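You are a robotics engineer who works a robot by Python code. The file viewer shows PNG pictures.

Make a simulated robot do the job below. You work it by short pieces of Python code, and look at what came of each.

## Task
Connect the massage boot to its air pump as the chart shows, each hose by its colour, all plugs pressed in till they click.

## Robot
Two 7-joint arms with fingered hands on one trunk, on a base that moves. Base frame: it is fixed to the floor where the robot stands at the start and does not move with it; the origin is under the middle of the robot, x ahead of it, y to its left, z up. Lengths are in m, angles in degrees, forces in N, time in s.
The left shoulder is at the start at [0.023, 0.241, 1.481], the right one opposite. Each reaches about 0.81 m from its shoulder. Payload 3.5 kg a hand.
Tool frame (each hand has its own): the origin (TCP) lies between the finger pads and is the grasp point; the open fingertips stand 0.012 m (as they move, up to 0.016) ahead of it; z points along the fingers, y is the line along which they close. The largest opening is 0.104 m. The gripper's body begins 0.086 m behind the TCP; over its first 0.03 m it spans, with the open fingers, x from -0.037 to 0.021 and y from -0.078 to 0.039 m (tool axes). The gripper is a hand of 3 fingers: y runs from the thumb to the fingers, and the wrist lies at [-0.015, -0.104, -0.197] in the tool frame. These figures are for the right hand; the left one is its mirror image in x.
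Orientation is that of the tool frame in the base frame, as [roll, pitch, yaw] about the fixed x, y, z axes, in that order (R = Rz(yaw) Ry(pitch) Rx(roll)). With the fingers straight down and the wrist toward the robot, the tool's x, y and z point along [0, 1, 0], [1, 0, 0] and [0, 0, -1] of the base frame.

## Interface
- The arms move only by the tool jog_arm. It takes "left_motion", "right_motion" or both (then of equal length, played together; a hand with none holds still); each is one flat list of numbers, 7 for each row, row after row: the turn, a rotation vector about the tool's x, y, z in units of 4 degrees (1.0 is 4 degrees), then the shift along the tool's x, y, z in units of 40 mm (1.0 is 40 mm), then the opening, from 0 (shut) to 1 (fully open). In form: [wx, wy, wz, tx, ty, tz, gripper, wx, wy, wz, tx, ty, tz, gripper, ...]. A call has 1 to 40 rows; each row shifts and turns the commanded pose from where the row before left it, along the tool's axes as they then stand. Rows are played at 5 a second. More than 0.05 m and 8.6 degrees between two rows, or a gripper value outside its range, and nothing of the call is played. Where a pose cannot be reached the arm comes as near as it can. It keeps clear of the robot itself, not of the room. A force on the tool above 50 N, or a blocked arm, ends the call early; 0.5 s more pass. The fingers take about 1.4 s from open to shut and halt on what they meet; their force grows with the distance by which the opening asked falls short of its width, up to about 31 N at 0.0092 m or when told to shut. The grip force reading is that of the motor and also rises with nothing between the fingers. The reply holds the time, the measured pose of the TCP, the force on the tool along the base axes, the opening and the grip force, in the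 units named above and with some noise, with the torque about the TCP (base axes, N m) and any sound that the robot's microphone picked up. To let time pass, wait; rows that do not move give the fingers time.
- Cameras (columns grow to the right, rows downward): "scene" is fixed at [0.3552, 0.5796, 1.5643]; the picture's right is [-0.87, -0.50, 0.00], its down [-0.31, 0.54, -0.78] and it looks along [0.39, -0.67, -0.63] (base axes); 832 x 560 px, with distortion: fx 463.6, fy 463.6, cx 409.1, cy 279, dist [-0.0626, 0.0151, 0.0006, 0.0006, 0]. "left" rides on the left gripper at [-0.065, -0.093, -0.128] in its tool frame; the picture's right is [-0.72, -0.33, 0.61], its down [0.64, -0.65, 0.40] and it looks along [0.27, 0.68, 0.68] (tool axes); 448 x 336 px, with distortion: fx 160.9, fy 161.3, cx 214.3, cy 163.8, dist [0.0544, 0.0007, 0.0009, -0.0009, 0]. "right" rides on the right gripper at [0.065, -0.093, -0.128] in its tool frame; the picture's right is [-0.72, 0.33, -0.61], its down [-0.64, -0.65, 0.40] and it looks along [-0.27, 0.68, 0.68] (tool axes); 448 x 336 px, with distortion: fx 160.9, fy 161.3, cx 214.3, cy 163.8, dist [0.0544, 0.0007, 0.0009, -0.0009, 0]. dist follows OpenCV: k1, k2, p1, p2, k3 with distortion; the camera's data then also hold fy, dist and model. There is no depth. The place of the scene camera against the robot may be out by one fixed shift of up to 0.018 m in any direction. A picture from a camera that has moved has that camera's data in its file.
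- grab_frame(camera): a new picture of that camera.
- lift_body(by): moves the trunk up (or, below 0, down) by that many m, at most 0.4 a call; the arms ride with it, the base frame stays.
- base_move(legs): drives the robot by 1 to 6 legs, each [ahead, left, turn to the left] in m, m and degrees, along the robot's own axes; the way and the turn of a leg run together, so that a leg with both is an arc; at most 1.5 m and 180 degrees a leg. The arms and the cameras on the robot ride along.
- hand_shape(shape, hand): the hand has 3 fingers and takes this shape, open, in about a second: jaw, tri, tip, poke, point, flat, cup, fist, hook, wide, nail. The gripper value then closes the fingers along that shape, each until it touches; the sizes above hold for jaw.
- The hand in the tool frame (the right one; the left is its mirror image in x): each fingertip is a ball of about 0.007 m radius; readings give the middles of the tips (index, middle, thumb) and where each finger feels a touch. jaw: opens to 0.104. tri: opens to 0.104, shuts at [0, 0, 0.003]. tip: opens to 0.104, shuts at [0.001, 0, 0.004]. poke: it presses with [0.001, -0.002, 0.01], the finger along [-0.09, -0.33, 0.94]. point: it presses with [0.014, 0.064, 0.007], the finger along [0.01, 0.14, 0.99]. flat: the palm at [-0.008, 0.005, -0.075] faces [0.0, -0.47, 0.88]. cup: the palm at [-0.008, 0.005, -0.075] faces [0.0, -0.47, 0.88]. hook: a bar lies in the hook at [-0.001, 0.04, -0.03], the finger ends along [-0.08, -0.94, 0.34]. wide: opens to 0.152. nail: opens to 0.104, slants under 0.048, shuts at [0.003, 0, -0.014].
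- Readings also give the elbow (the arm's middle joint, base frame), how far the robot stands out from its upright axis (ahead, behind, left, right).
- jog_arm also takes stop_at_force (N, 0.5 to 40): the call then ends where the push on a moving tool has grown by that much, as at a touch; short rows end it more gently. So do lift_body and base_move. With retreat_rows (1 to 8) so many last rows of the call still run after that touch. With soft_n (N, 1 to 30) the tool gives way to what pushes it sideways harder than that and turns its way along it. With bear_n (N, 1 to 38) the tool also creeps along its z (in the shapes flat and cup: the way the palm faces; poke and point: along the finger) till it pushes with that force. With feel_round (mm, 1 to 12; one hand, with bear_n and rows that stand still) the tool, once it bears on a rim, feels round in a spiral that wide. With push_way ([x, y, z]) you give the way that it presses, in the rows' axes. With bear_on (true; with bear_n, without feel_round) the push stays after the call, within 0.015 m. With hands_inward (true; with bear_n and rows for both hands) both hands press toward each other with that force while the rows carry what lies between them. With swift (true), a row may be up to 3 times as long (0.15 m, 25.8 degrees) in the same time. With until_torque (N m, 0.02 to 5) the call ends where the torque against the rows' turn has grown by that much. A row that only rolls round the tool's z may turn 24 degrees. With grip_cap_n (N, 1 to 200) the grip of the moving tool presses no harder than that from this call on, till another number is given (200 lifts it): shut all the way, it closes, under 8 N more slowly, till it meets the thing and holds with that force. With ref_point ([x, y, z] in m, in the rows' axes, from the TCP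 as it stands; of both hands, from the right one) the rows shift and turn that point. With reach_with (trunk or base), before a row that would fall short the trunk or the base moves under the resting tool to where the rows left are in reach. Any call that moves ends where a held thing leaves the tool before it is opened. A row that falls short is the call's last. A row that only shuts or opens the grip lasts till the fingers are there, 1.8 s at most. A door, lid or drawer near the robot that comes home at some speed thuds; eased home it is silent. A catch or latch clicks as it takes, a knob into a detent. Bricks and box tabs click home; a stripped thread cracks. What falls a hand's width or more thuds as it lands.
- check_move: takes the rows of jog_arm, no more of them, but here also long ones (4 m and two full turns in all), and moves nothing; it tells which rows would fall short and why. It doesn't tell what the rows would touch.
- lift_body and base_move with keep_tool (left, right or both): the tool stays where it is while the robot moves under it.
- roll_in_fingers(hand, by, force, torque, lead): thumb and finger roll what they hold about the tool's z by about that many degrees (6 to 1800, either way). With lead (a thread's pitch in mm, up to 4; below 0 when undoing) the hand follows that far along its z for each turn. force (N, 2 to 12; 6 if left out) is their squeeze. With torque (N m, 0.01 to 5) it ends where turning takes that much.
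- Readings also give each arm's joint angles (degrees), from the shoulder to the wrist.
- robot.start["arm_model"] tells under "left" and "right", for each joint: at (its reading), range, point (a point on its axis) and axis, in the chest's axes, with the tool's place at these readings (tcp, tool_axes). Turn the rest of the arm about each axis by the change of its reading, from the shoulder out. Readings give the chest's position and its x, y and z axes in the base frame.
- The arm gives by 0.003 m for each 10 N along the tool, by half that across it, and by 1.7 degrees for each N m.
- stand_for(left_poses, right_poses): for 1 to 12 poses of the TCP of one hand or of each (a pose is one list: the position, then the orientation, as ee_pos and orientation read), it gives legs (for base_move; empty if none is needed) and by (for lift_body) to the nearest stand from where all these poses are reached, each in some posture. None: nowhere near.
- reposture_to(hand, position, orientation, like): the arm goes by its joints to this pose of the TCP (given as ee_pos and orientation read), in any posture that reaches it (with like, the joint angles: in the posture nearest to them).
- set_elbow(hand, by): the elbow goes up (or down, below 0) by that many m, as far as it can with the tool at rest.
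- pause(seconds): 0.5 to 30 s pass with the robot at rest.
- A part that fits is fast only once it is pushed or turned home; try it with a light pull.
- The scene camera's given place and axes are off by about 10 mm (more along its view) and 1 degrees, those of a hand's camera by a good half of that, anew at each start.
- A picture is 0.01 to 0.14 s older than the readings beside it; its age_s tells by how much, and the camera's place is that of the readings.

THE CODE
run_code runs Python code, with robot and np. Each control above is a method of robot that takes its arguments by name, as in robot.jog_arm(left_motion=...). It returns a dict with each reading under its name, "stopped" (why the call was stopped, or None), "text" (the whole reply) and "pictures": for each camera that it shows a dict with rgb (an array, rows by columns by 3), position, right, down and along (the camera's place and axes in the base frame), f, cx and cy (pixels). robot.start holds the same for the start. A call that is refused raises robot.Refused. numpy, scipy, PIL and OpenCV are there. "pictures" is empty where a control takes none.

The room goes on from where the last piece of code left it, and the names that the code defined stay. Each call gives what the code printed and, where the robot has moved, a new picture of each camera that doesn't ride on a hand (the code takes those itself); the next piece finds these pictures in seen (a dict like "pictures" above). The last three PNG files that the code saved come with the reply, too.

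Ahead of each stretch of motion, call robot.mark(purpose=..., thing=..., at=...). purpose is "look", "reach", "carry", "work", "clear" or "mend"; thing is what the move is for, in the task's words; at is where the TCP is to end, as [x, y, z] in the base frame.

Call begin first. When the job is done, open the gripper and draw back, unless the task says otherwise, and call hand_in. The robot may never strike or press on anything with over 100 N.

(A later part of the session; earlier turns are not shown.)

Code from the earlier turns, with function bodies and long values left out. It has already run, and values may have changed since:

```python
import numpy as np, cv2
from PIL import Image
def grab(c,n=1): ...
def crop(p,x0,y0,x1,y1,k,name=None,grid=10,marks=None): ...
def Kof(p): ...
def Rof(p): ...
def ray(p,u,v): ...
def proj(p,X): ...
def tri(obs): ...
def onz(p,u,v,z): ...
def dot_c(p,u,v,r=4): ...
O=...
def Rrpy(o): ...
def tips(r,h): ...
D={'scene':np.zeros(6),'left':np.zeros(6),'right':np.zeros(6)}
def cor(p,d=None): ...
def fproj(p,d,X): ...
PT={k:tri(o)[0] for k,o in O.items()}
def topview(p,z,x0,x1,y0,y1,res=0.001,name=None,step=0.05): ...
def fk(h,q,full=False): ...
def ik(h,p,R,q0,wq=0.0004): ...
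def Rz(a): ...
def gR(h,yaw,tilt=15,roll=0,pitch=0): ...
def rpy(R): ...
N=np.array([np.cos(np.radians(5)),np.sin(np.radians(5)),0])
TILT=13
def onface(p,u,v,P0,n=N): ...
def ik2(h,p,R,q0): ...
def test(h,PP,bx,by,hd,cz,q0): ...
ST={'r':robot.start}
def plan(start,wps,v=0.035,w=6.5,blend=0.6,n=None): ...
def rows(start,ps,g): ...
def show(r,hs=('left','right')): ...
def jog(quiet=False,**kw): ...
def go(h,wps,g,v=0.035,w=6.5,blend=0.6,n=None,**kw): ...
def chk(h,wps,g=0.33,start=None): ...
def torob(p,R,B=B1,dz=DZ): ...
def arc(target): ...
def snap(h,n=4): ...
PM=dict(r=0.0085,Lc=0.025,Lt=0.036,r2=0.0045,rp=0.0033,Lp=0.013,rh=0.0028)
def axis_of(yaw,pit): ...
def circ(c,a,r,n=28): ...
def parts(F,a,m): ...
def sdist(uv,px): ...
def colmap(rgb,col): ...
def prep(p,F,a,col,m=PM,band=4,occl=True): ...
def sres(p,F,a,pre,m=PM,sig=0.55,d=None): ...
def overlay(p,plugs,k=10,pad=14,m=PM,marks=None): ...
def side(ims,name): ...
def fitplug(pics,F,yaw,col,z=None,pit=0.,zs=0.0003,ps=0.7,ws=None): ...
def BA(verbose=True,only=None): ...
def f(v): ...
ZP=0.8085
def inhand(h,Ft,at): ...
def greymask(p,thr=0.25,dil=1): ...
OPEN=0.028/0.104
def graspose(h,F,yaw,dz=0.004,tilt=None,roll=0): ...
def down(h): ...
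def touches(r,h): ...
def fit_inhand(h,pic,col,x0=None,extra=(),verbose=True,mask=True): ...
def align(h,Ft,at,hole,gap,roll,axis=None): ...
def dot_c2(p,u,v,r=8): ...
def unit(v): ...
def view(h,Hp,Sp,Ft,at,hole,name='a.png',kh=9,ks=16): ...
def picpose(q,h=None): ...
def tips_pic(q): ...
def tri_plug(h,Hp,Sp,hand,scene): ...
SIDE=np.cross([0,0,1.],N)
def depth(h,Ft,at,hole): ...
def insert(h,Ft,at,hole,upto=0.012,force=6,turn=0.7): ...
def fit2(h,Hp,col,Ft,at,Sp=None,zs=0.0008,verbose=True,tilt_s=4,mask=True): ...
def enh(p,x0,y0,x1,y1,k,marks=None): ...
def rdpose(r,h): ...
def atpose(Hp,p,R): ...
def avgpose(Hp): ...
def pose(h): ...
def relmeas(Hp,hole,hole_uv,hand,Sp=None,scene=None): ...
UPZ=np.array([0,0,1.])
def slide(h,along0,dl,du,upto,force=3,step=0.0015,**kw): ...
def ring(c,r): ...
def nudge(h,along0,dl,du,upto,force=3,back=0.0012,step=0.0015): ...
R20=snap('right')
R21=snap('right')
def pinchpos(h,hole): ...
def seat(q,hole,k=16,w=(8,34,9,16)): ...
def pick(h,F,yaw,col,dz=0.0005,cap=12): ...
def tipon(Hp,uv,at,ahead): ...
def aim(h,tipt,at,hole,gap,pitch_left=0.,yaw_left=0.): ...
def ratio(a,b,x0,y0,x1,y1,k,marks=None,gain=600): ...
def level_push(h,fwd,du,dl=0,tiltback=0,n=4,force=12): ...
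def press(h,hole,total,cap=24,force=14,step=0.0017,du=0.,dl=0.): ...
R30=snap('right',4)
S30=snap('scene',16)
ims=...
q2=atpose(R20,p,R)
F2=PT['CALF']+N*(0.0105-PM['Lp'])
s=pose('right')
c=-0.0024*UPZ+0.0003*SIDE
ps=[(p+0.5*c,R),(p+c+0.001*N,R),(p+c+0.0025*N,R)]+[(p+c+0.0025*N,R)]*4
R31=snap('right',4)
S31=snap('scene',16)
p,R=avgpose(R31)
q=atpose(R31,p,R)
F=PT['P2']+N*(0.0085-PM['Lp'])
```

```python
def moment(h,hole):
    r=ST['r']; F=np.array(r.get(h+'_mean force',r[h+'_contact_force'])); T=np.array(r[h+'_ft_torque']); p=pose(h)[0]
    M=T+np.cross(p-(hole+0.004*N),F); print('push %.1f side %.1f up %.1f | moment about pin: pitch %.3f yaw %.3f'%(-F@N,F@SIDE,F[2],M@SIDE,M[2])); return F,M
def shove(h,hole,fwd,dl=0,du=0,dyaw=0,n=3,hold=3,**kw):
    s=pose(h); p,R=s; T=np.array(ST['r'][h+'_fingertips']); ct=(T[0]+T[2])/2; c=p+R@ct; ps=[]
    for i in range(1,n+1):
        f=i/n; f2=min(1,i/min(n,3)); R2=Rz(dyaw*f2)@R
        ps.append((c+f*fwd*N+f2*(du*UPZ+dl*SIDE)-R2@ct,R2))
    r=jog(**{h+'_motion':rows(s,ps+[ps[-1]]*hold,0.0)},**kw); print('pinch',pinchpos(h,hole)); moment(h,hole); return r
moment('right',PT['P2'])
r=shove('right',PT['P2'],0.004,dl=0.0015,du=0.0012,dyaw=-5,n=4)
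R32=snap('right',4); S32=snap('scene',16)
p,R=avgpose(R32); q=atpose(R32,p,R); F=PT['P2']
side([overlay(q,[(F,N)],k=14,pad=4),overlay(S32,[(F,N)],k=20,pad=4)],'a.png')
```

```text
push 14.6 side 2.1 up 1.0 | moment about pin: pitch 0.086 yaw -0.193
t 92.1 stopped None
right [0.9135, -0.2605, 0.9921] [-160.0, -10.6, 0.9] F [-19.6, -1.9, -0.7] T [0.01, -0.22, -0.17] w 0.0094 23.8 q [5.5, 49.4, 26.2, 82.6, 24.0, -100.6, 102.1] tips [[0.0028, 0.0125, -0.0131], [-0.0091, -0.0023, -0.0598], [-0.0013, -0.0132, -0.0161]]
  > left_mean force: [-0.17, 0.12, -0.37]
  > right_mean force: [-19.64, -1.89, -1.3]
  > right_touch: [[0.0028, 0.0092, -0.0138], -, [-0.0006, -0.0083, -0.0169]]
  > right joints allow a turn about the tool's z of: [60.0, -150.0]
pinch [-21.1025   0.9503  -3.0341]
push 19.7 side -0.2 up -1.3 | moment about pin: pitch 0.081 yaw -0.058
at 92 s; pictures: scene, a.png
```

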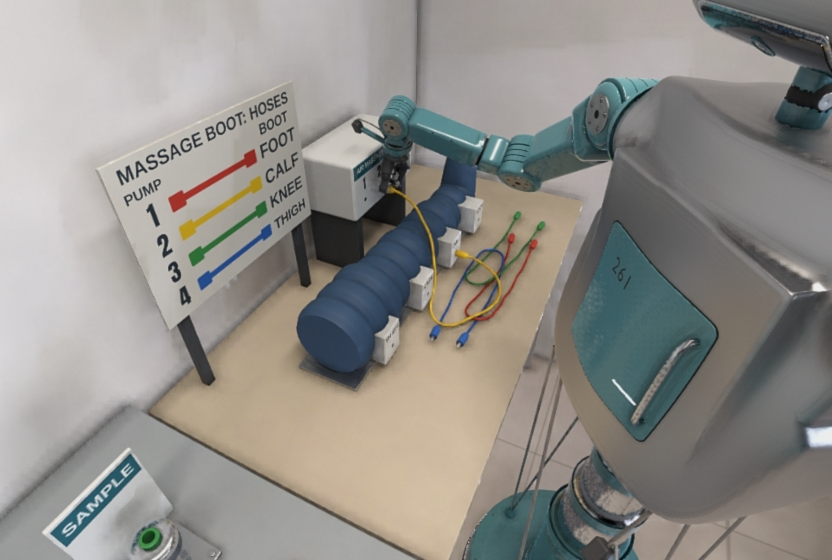

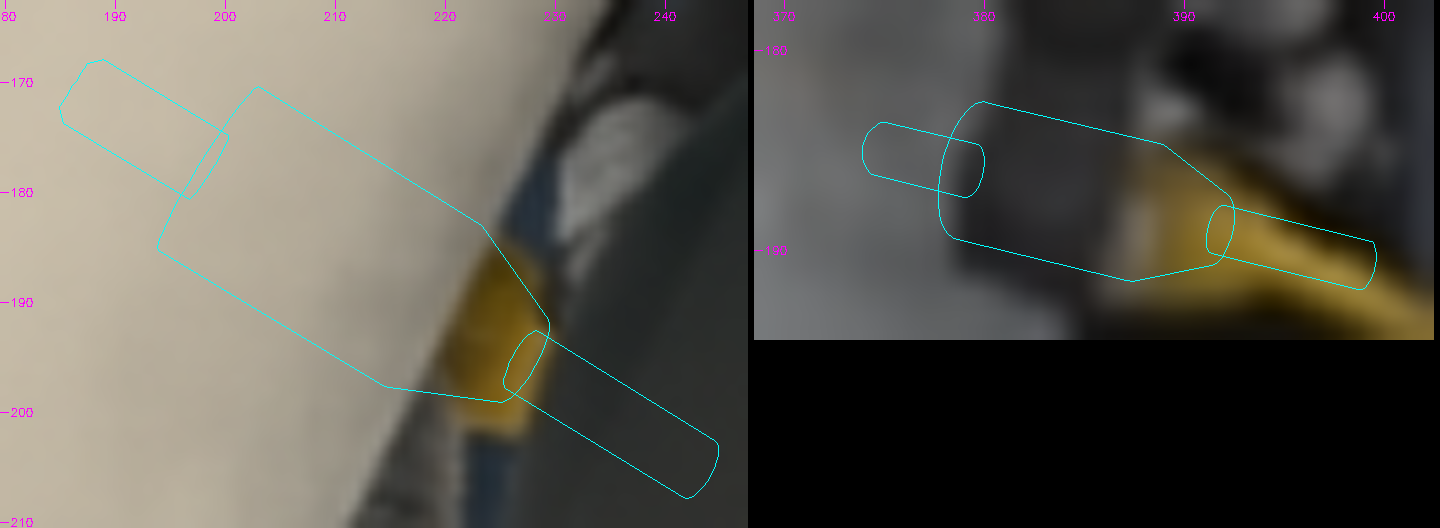

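```python
print('P1 dot now',dot_c(S32,365,198.6),O['P1'][0][1])
def totaper(h,hole,along,load,dyaw=0,du=None):
    """unload, open a little, move the pinch back to `along` (m, before the face) on the socket's axis"""
    s=pose(h); p,R=s; pp=pinchpos(h,hole)*1e-3; un=load*0.00055
    c=(along-pp[0]-un)*N+((0.0005-pp[2])*0.6 if du is None else du)*UPZ-pp[1]*SIDE*0.5
    T=np.array(ST['r'][h+'_fingertips']); ct=(T[0]+T[2])/2; c0=p+R@ct; ps=[]
    for f,k in ((0,0.55),(0,1),(0,1),(0.35,1),(0.8,1),(1,1)):
        R2=Rz(dyaw*(f if f else k*0.6))@R; ps.append((c0-un*k*N+f*(c+un*N)-R2@ct,R2))
    r=jog(**{h+'_motion':rows(s,ps,[0,0.08,0.21,0.21,0.21,0.19])}); print('pinch',pinchpos(h,hole)); return r
robot.mark(purpose='work',thing='yellow hose plug into pump socket 2',at=[0.905,-0.262,0.994])
r=totaper('right',PT['P2'],-0.0345,19.7,dyaw=3)
R33=snap('right',4); S33=snap('scene',16)
p,R=avgpose(R33); q=atpose(R33,p,R); F=PT['P2']
side([overlay(q,[(F,N)],k=14,pad=10),overlay(S33,[(F,N)],k=20,pad=4)],'a.png')
```

```text
P1 dot now (365.0311400024962, 198.70743806317347) (364.9942186563612, 198.76118023932676)
t 94.6 stopped None
right [0.8968, -0.261, 0.9957] [-160.1, -11.0, 4.5] F [0.2, 0.5, 0.1] T [0.02, -0.01, 0.0] w 0.0203 0.0 q [-0.5, 48.2, 31.0, 89.2, 25.4, -101.7, 99.8] tips [[0.0022, 0.0173, -0.014], [-0.0089, -0.004, -0.0474], [0.0021, -0.0181, -0.0142]]
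  > right joints allow a turn about the tool's z of: [70.0, -160.0]
pinch [-34.6357   1.8455   0.5538]
at 95 s; pictures: scene, a.png
```

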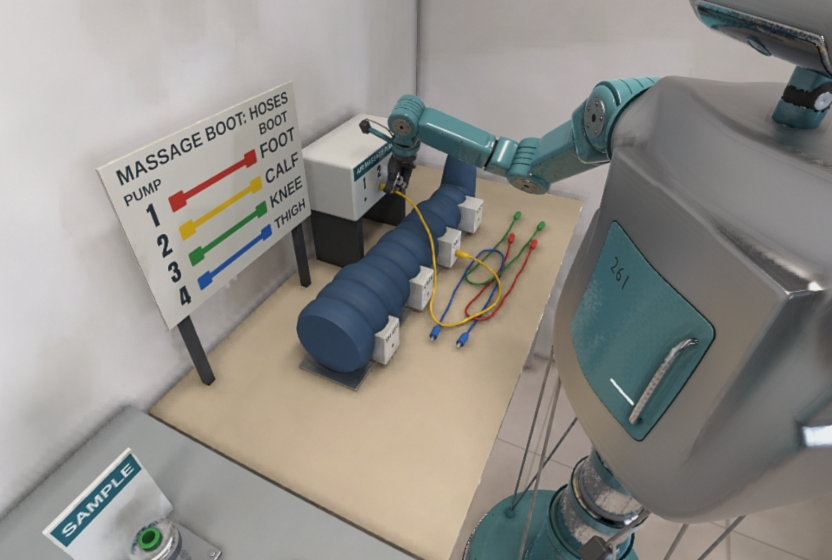

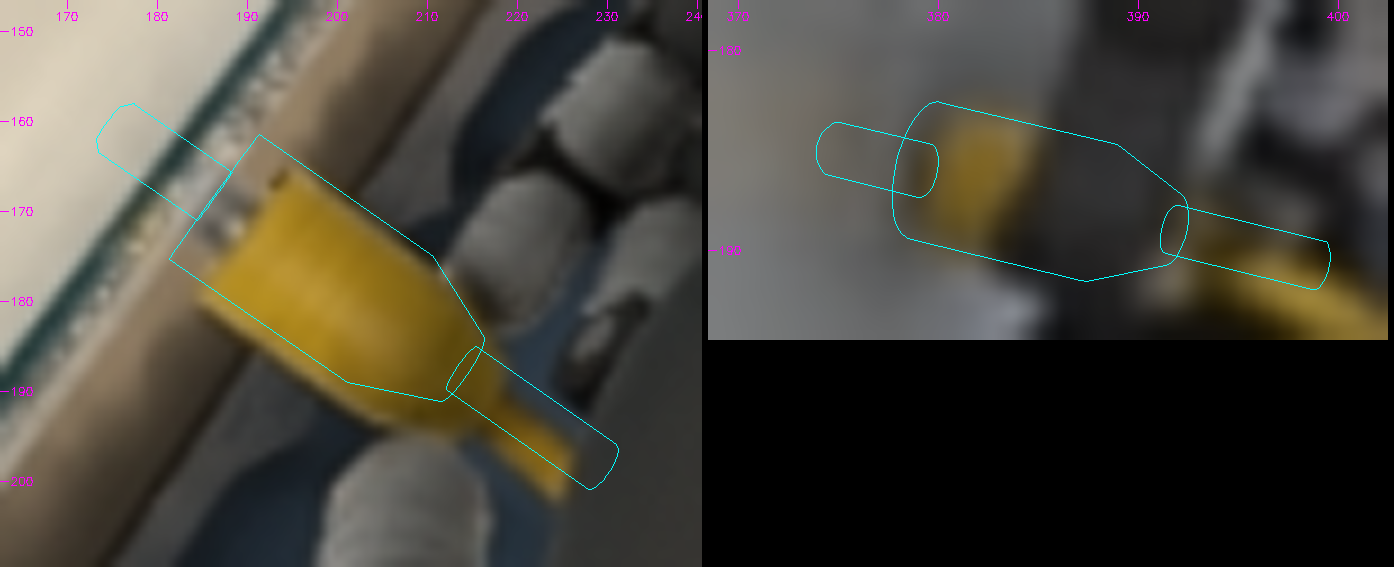

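```python
r=jog(right_motion=[0,0,0,0,0,0,0.0]*3,grip_cap_n=24); moment('right',PT['P2']); print(pinchpos('right',PT['P2']))
r=shove('right',PT['P2'],0.014,dl=-0.0008,du=-0.0005,dyaw=-2,n=8,hold=2)
R34=snap('right',4); S34=snap('scene',16)
p,R=avgpose(R34); q=atpose(R34,p,R); F=PT['P2']
side([overlay(q,[(F,N)],k=14,pad=10),overlay(S34,[(F,N)],k=20,pad=4)],'a.png')
```

```text
t 96.3 stopped None
right [0.8963, -0.2616, 0.9946] [-160.0, -10.6, 4.4] F [-3.7, -0.6, 0.0] T [0.01, 0.03, -0.02] w 0.0083 23.5 q [-0.5, 48.2, 30.9, 89.2, 25.4, -102.0, 99.9] tips [[0.0046, 0.011, -0.0144], [-0.0093, -0.0036, -0.0548], [0.0023, -0.0115, -0.0148]]
  > left_mean force: [0.02, 0.09, 0.05]
  > right_mean force: [-1.36, -0.53, 0.02]
  > right_touch: [[0.0061, 0.0065, -0.0102], -, [0.0058, -0.0068, -0.0115]]
  > right joints allow a turn about the tool's z of: [70.0, -160.0]
push 1.4 side -0.4 up 0.0 | moment about pin: pitch 0.050 yaw 0.005
[-35.7194   0.9345   0.1374]
t 98.7 stopped None
right [0.903, -0.2628, 0.9954] [-159.6, -10.5, 2.0] F [-17.9, -2.6, 0.9] T [0.01, -0.2, -0.14] w 0.0082 24.3 q [2.6, 48.7, 29.1, 85.7, 24.7, -101.7, 101.0] tips [[0.003, 0.0104, -0.0147], [-0.0092, -0.0028, -0.0587], [0.0, -0.012, -0.0165]]
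  > left_mean force: [-0.04, -0.14, 0.12]
  > right_mean force: [-20.78, -2.64, 0.59]
  > right_touch: [[0.0051, 0.0075, -0.0123], -, [0.0026, -0.0078, -0.0118]]
  > right joints allow a turn about the tool's z of: [70.0, -160.0]
  > heard: snap
pinch [-30.56    -0.8134   1.8498]
push 20.9 side -0.8 up 0.6 | moment about pin: pitch 0.093 yaw -0.034
at 99 s; pictures: scene, a.png
```

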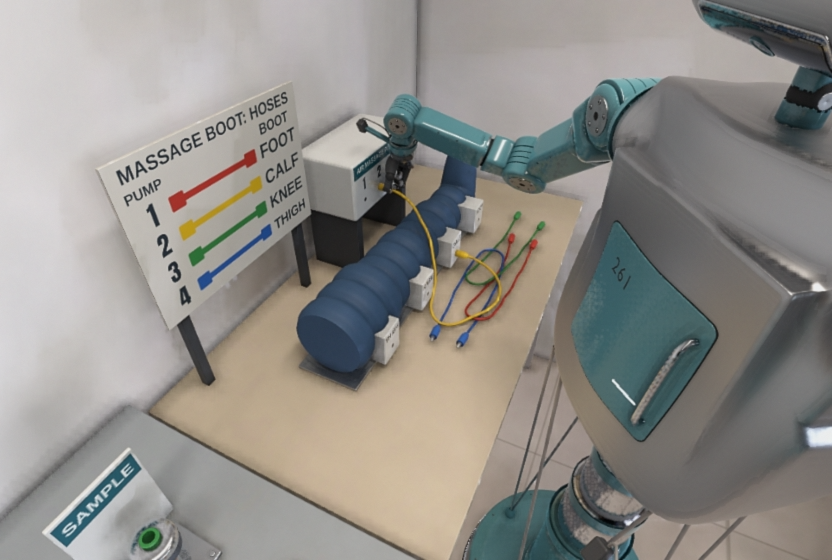

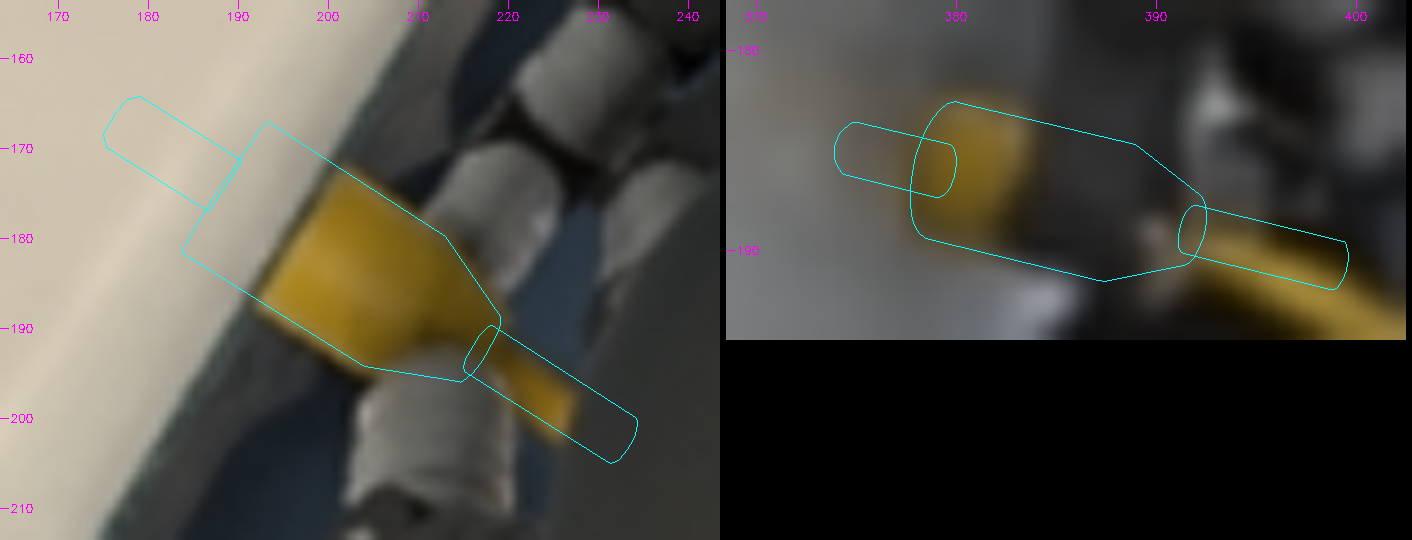

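```python
Sb=snap('scene',12)
B1p=fitplug([Sb],PT['b1tip']+[0.002,-0.013,0],100,'b',z=ZP); B2p=fitplug([Sb],PT['b2tip']+[0,-0.013,0],89,'b',z=ZP); print(B1p,B2p)
def tug(h,hole,load,name):
    s=pose(h); p,R=s; un=load*0.00055+0.0035
    robot.mark(purpose='work',thing='light pull on the '+name,at=[float(v) for v in p-0.002*N])
    r=jog(**{h+'_motion':rows(s,[(p-N*un*f,R) for f in (0.4,0.8,1,1,1)],0.0)},quiet=True)
    F=np.array(r[h+'_contact_force']); print('pull %.1f N'%(F@N),'pinch',pinchpos(h,hole),'width',r[h+'_grip_width'],r.get('heard'),r['stopped'])
def letgo(h,name):
    s=pose(h); p,R=s
    robot.mark(purpose='clear',thing=name,at=[float(v) for v in p+[0,0,0.04]-0.015*N])
    jog(**{h+'_motion':rows(s,[(p+0.001*N,R)]*2,[0.15,OPEN])},quiet=True)
tug('right',PT['P2'],19,'yellow plug in pump socket 2'); letgo('right','yellow plug in pump socket 2')
g=graspose('right',B1p[:3],B1p[3],dz=0.0); s=pose('right'); p,R=s
w1=[(p-0.02*N+[0,0,0.035],R),([0.76,-0.20,1.03],gR('right',35,TILT,10)),(g[0]+[-0.012,-0.005,0.12],gR('right',88,TILT,0)),(g[0]+[-0.002,0,0.04],g[1])]
ps=plan(s,w1,v=0.03,blend=1.0); c=robot.check_move(right_motion=rows(s,ps+[g],OPEN)); print(len(ps),c['text'])
if 'every row' in c['text']:
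    robot.mark(purpose='reach',thing='blue hose plug',at=[float(v) for v in g[0]])
    r=jog(right_motion=rows(s,ps,OPEN))
    R35=snap('right'); S35=snap('scene',12)
    Image.fromarray(R35['rgb'].astype(np.uint8)).resize((1344,1008),Image.LANCZOS).save('b.png')
    greymask(R35,0.2,1); x=fitplug([R35],B1p[:3],B1p[3],'b',z=ZP); print(x)
    side([overlay(R35,[(x[:3],axis_of(*x[3:]))]),seat(S35,PT['P2'])],'a.png')
    crop(Sb,400,190,560,360,6,'c.png')
```

```text
[  0.665   -0.0622   0.8085 100.0866   0.0775] [ 0.6052 -0.0739  0.8085 89.6514  0.0969]
pull 4.3 N pinch [-33.0646   1.6557   1.567 ] width 0.0065 None None
19 every row is in reach
right fingertips at the last pose, as now bent (base frame): [[0.69, -0.076, 0.807], [0.669, -0.098, 0.838], [0.648, -0.084, 0.808]]
t 105.6 stopped None
right [0.6678, -0.0777, 0.8325] [-179.8, -12.6, 99.9] F [0.5, 0.4, 0.5] T [0.0, -0.02, 0.01] w 0.0287 0.0 q [-40.2, 37.6, 0.7, 118.1, -0.7, -40.4, 68.6] tips [[0.0016, 0.0213, -0.0138], [-0.0089, -0.0034, -0.0472], [0.0018, -0.0222, -0.0156]]
  > right joints allow a turn about the tool's z of: [110.0, -310.0]
[ 0.6669 -0.0613  0.8085 89.3131 -0.0078]
at 106 s; pictures: scene, b.png, a.png, c.png
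```

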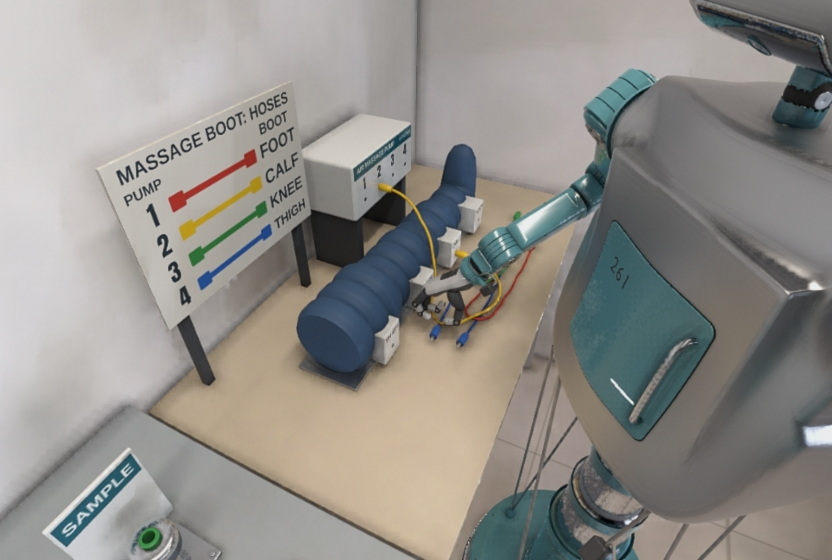

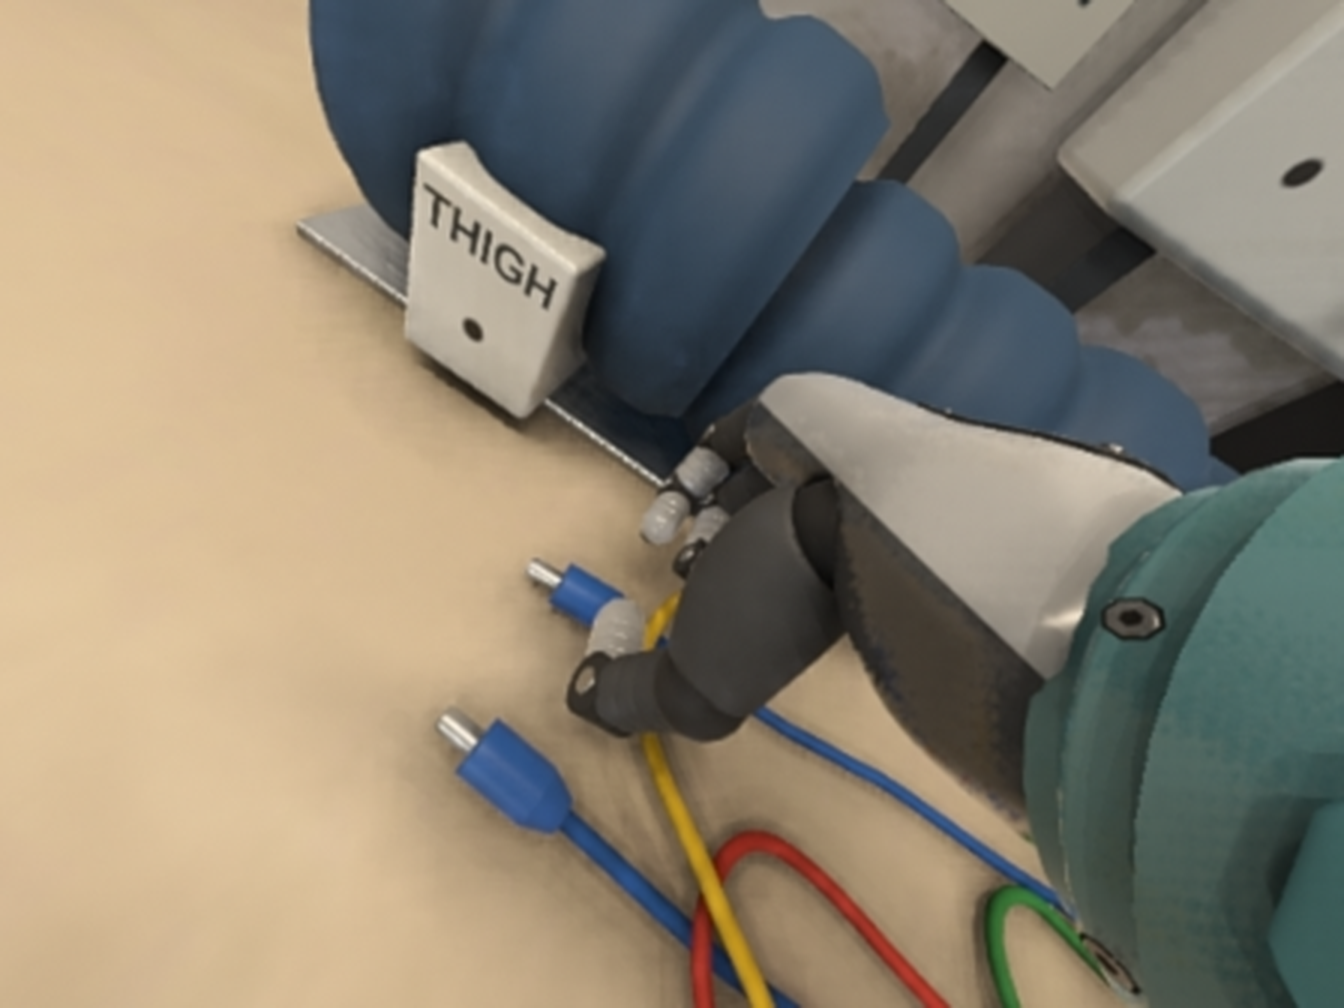

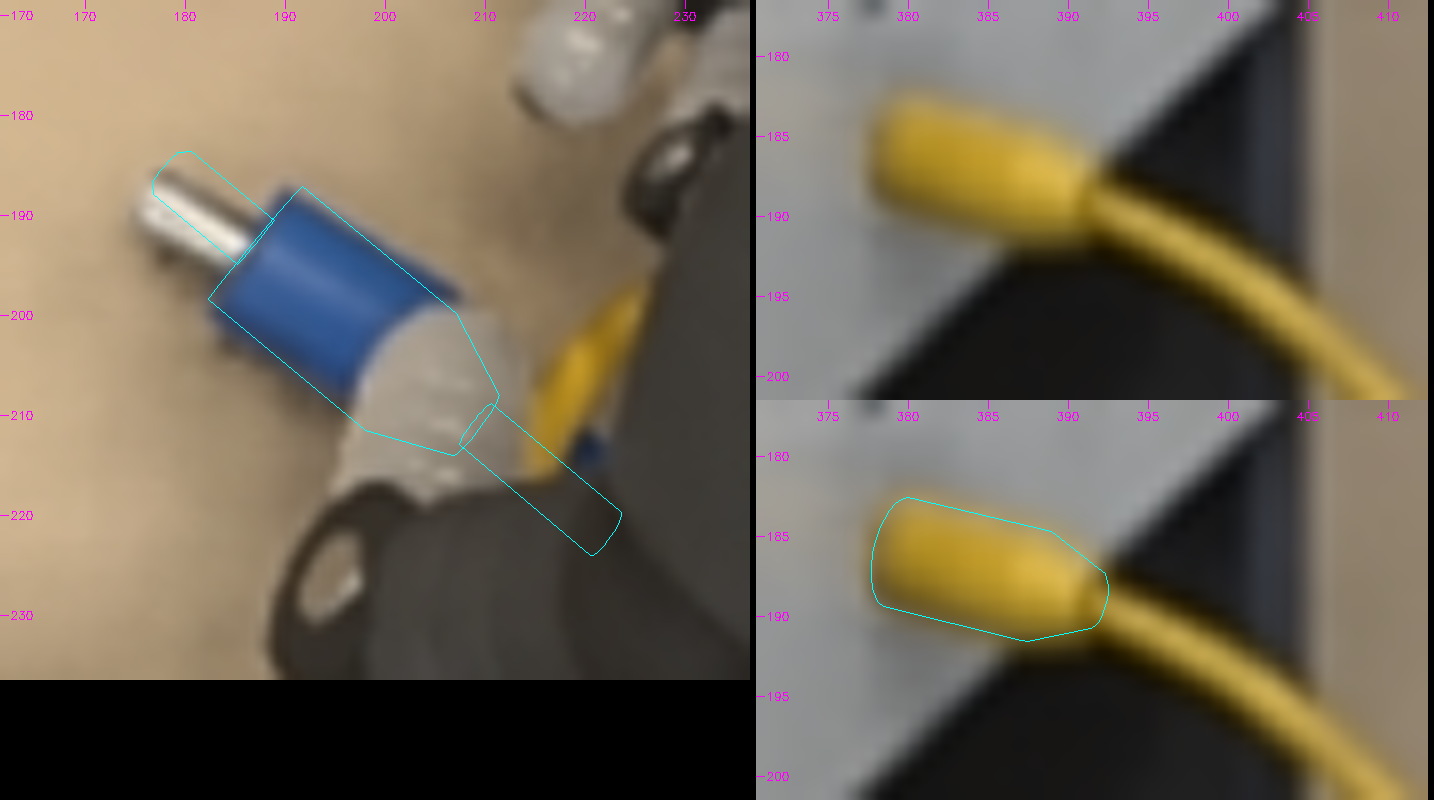

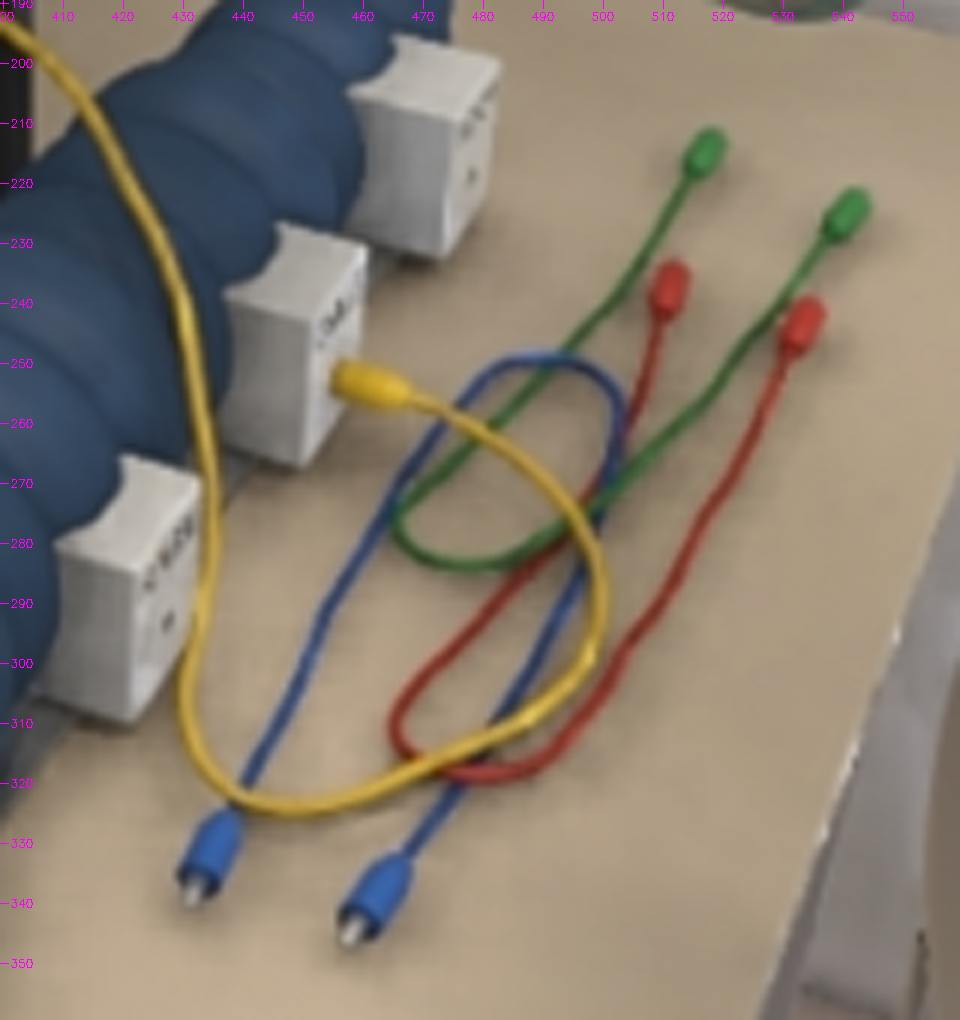

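```python
O['THIGH'].append((R35,dot_c2(R35,157,109.5,8))); O['P1'].append((R35,dot_c2(R35,433.7,57,10)))
print(O['THIGH'][-1][1],fproj(R35,D['right'],PT['THIGH']),O['P1'][-1][1],fproj(R35,D['right'],PT['P1']))
Ft,at,R36=pick('right',np.array([0.6653,-0.0617,ZP]),99.5,'b',dz=0.001)
s=pose('right'); p,R=s
w=[(p+[-0.003,0,0.03],R),([0.60,-0.085,0.84],gR('right',105,TILT)),([0.52,-0.13,0.85],gR('right',117,TILT)),([0.465,-0.22,0.87],gR('right',125,TILT))]
w2=[([0.47,-0.33,0.91],gR('right',115,TILT)),([0.58,-0.41,0.98],gR('right',70,TILT,5)),([0.72,-0.43,1.0],gR('right',20,TILT,15)),align('right',Ft,at,PT['P4'],0.032,20),align('right',Ft,at,PT['P4'],-0.024,20)]
chk('right',w+w2,0);
```

```text
(157.1964250724667, 109.54992378455212) [156.953  109.6275] (433.5497638737371, 57.30007653634577) [432.2088  57.2452]
t 109.0 stopped None
right [0.669, -0.0796, 0.7953] [180.0, -13.2, 99.4] F [-0.1, 0.3, -0.2] T [0.01, 0.05, -0.05] w 0.0113 12.0 q [-36.3, 33.7, -1.8, 109.2, -3.3, -34.4, 67.9] tips [[0.0043, 0.0118, -0.0124], [-0.0091, -0.0027, -0.0557], [0.0033, -0.0152, -0.0151]]
  > left_mean force: [0.09, -0.12, 0.09]
  > right_mean force: [0.03, -0.24, -0.08]
  > right_touch: [[0.0041, 0.0077, -0.0134], -, [0.0027, -0.0091, -0.0155]]
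  > right joints allow a turn about the tool's z of: [100.0, -310.0]
ball centres [[ 0.6797 -0.0759  0.8082]
 [ 0.6533 -0.0819  0.8106]]
F [ 0.0229 -0.0018 -0.01  ] yaw -1.6 tilt 13.0 ahead of pinch 19.6
every row is in reach
right fingertips at the last pose, as now bent (base frame): [[0.937, -0.416, 1.003], [0.915, -0.417, 1.046], [0.935, -0.393, 1.013]]
at 109 s; pictures: scene, a.png
```

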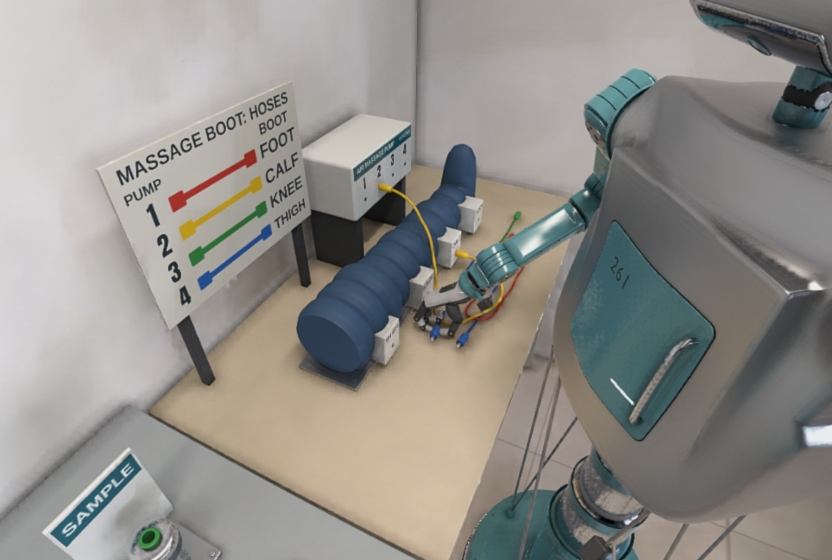

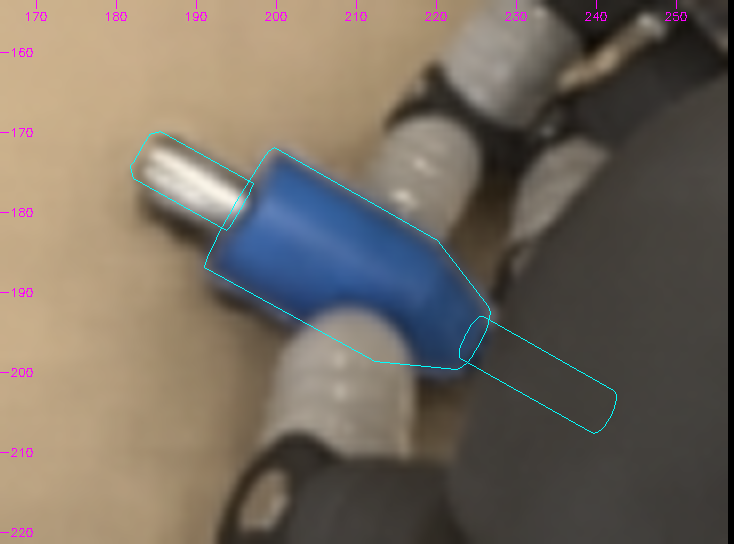

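```python
robot.mark(purpose='carry',thing='blue hose plug to pump socket 4, round the yellow loop',at=[0.88,-0.405,0.994])
r=go('right',w,0.0,v=0.022,w=5,blend=1.0)
R37=snap('right'); S37=snap('scene',8)
Image.fromarray(R37['rgb'].astype(np.uint8)).resize((1344,1008),Image.LANCZOS).save('b.png')
crop(S37,400,190,570,370,6,'a.png');
```

```text
t 113.9 stopped None
right [0.4657, -0.2207, 0.871] [-179.9, -13.1, 125.1] F [0.1, -0.3, -0.5] T [-0.01, -0.02, 0.03] w 0.0112 12.5 q [-51.8, 83.4, -58.9, 120.9, -81.4, -61.1, 153.9] tips [[0.0025, 0.0119, -0.0137], [-0.0095, -0.0017, -0.059], [0.0032, -0.0139, -0.0149]]
  > right_touch: [[0.0026, 0.0087, -0.0142], -, [0.0023, -0.0088, -0.0148]]
  > right joints allow a turn about the tool's z of: [160.0, -90.0]
at 114 s; pictures: scene, b.png, a.png
```

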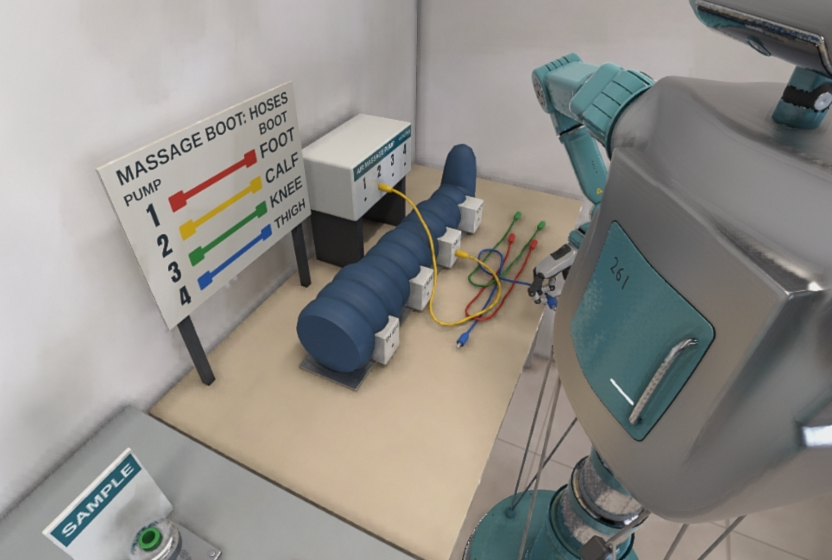

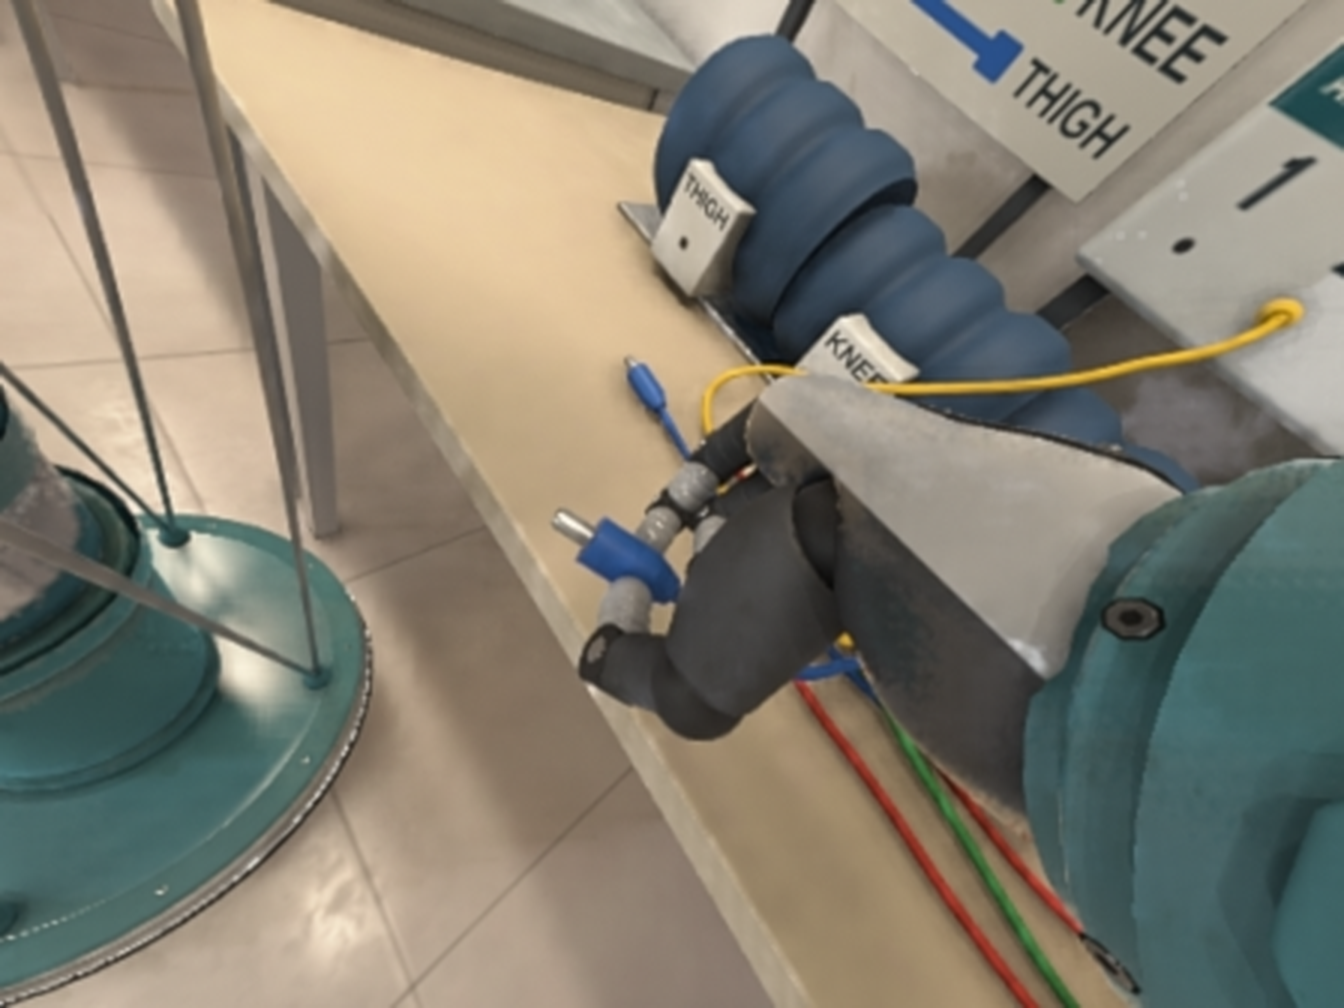

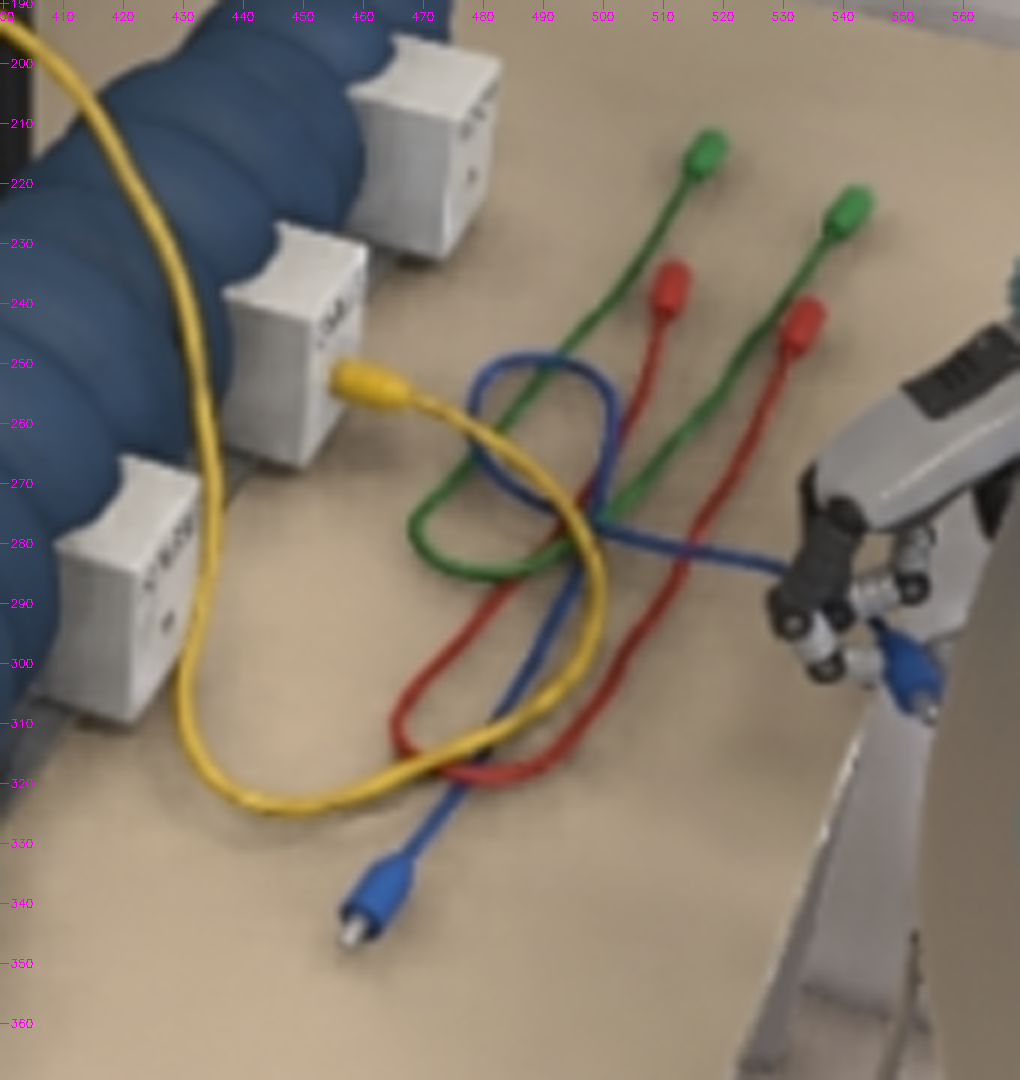

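```python
TP=align('right',Ft,at,PT['P4'],0.04,20)
w2=[([0.475,-0.34,0.89],gR('right',122,TILT)),([0.53,-0.44,0.96],gR('right',95,TILT,3)),([0.63,-0.45,1.03],gR('right',50,TILT,10)),([0.76,-0.42,1.015],gR('right',10,TILT,18)),(TP[0]-0.02*N,TP[1]),TP]
s=pose('right'); ps=plan(s,w2,v=0.026,w=5.5,blend=1.0); print(len(ps))
c=robot.check_move(right_motion=rows(s,ps,0)); print(c['text'])
if 'every row' in c['text']:
    robot.mark(purpose='carry',thing='blue hose plug to pump socket 4',at=[float(v) for v in TP[0]])
    r=jog(right_motion=rows(s,ps,0)+[0,0,0,0,0,0,0.0])
    R38=snap('right',8); S38=snap('scene',16)
    view('right',R38,S38,Ft,at,PT['P4'])
    Image.fromarray(R38['rgb'].astype(np.uint8)).resize((1344,1008),Image.LANCZOS).save('b.png')
    crop(S38,390,140,570,360,5,'c.png')
```

```text
32
right hand would fall short: row 5, 6, 7, 8, 9, 10, 11, 12, 13, 14, 15, 17, 25, 26, 27, 28, 29 (row 5: joint 7 at its end (1 is at the shoulder); short by 0.01 m and 1.0 degrees; another posture of the arm reaches the last pose; with reach_with the robot looks for a place from which the rows are in reach)
right fingertips at the last pose, as now bent (base frame): [[0.872, -0.423, 1.002], [0.85, -0.425, 1.046], [0.87, -0.399, 1.012]]
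at 114 s; pictures: scene
```

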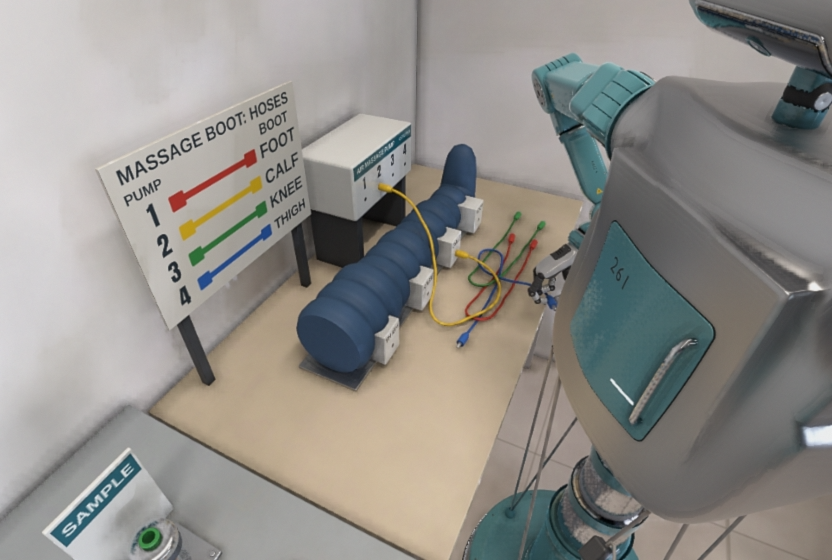

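```python
tail_=[([0.76,-0.42,1.015],gR('right',10,TILT,18)),(TP[0]-0.02*N,TP[1]),TP]
cands={
'a':[([0.50,-0.33,0.88],gR('right',125,TILT)),([0.57,-0.42,0.93],gR('right',120,TILT)),([0.66,-0.44,1.0],gR('right',80,TILT,10))]+tail_,
'b':[([0.50,-0.33,0.88],gR('right',135,TILT)),([0.57,-0.42,0.93],gR('right',135,TILT)),([0.66,-0.44,1.0],gR('right',100,TILT,10))]+tail_,
'c':[([0.50,-0.32,0.88],gR('right',120,TILT,15)),([0.56,-0.42,0.93],gR('right',100,TILT,25)),([0.66,-0.44,1.0],gR('right',60,TILT,25))]+tail_,
'd':[([0.50,-0.32,0.88],gR('right',120,TILT+15,0)),([0.56,-0.42,0.93],gR('right',100,TILT+25,10)),([0.66,-0.44,1.0],gR('right',60,TILT+20,20))]+tail_,
'e':[([0.51,-0.31,0.88],gR('right',120,TILT,-10)),([0.58,-0.41,0.93],gR('right',105,TILT,-10)),([0.68,-0.44,1.0],gR('right',70,TILT,5))]+tail_,
}
for k,w2 in cands.items():
    ps=plan(s,w2,v=0.026,w=5.5,blend=1.0); c=robot.check_move(right_motion=rows(s,ps,0)); print(k,len(ps),c['text'].split('\n')[0])
r=ST['r']; CP=np.array(r['chest position']); CA=np.array(r['chest axes']).T
def tochest(p,R): return CA.T@(np.array(p)-CP),CA.T@R
q0=np.array(r['right_joint angles'])
print(CP+CA@fk('right',q0)[0],r['right_elbow'])
for k in 'ad':
    q=q0.copy(); print(k)
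    for p_,R_ in plan(s,cands[k],v=0.026,w=5.5,blend=1.0)[::3]:
        q,e=ik('right',*tochest(p_,R_),q); print('  ',np.round(p_,2),np.round(q),round(e,2))
```

```text
a 36 right hand would fall short: row 5, 6, 7, 8, 9, 10, 11, 12, 13, 14, 15, 16, 17, 18, 19, 21, 24, 27, 30 (row 5: joint 7 at its end (1 is at the shoulder); short by 0.018 m and 0.0 degrees; another posture of the arm reaches the last pose; with reach_with the robot looks for a place from which the rows are in reach)
b 39 right hand would fall short: row 5, 6, 7, 8, 9, 10, 11, 12, 13, 14, 15, 16, 17, 18, 19, 20, 21, 24, 26, 28, 30, 32 (row 5: joint 7 at its end (1 is at the shoulder); short by 0.01 m and 1.0 degrees; another posture of the arm reaches the last pose; with reach_with the robot looks for a place from which the rows are in reach)
c 32 right hand would fall short: row 5, 6, 7, 8, 9, 10, 11, 12, 13, 14, 16, 25, 26, 27, 28, 29, 30, 31 (row 5: joint 7 at its end (1 is at the shoulder); short by 0.024 m and 4.0 degrees; another posture of the arm reaches the last pose; with reach_with the robot looks for a place from which the rows are in reach)
d 32 right hand would fall short: row 3, 4, 5, 6, 7, 8, 9, 10, 11, 12, 14, 21, 22, 23, 24, 25, 26, 27, 28, 29, 30, 31 (row 3: joint 7 at its end (1 is at the shoulder); short by 0.012 m and 2.0 degrees; another posture of the arm reaches the last pose; with reach_with the robot looks for a place from which the rows are in reach)
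e 34 right hand would fall short: row 5, 6, 7, 8, 9, 10, 11, 12, 13, 14, 15 (row 5: joint 7 at its end (1 is at the shoulder); short by 0.018 m and 2.0 degrees; another posture of the arm reaches the last pose; with reach_with the robot looks for a place from which the rows are in reach)
[ 0.4663 -0.2188  0.8716] [0.5744, -0.3807, 1.2829]
a
   [ 0.47 -0.23  0.87] [-52.  84. -59. 120. -83. -62. 156.] 0.0
   [ 0.49 -0.29  0.88] [-63.  88. -54. 111. -89. -67. 169.] 0.51
   [ 0.52 -0.36  0.9 ] [  24.   94. -144.  109.  -87.  -69.  169.] 3.56
   [ 0.57 -0.41  0.93] [  37.  111. -144.  111.  -88.  -52.  169.] 6.39
   [ 0.6  -0.43  0.96] [  82.  144. -132.   93.  -20.   33.  101.] 0.0
   [ 0.64 -0.44  0.98] [  70.  139. -127.   98.  -13.   21.  117.] 0.0
   [ 0.67 -0.44  1.  ] [  57.  135. -120.  102.   -4.   11.  130.] 0.0
   [ 0.69 -0.43  1.  ] [  47.  131. -115.  105.    7.    2.  141.] 0.0
   [ 0.72 -0.43  1.01] [  34.  127. -106.  107.   20.   -5.  152.] 0.0
   [ 0.74 -0.42  1.01] [ 16. 125. -93. 107.  37.  -8. 161.] 0.0
   [ 0.77 -0.42  1.01] [ 12. 122. -83. 102.  82. -16. 132.] 0.0
   [ 0.85 -0.41  1.  ] [ 17. 111. -73.  86.  96. -33. 119.] 0.0
d
   [ 0.47 -0.23  0.87] [-52.  84. -59. 119. -83. -62. 157.] 0.0
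   [ 0.49 -0.29  0.88] [-63.  86. -54. 113. -88. -67. 169.] 3.93
   [ 0.52 -0.36  0.9 ] [-63.  90. -59. 114. -80. -75. 169.] 10.03
   [ 0.56 -0.41  0.93] [  97.  144. -141.   74.  -22.   57.  113.] 0.0
   [ 0.6  -0.43  0.96] [  89.  142. -137.   79.  -16.   48.  128.] 0.0
   [ 0.64 -0.44  0.98] [  78.  140. -132.   87.  -10.   34.  142.] 0.0
   [ 0.67 -0.44  1.  ] [  64.  135. -125.   96.   -3.   19.  157.] 0.0
   [ 0.71 -0.43  1.01] [  44.  129. -114.  104.    9.    3.  169.] 0.0
   [ 0.74 -0.42  1.01] [ 14. 124. -92. 106.  37.  -5. 169.] 0.0
   [ 0.8  -0.42  1.01] [-32. 127. -65.  98.  69.   8. 169.] 0.0
   [ 0.86 -0.41  1.  ] [-59. 133. -56.  88.  90.  20. 169.] 2.16
at 114 s; pictures: scene
```

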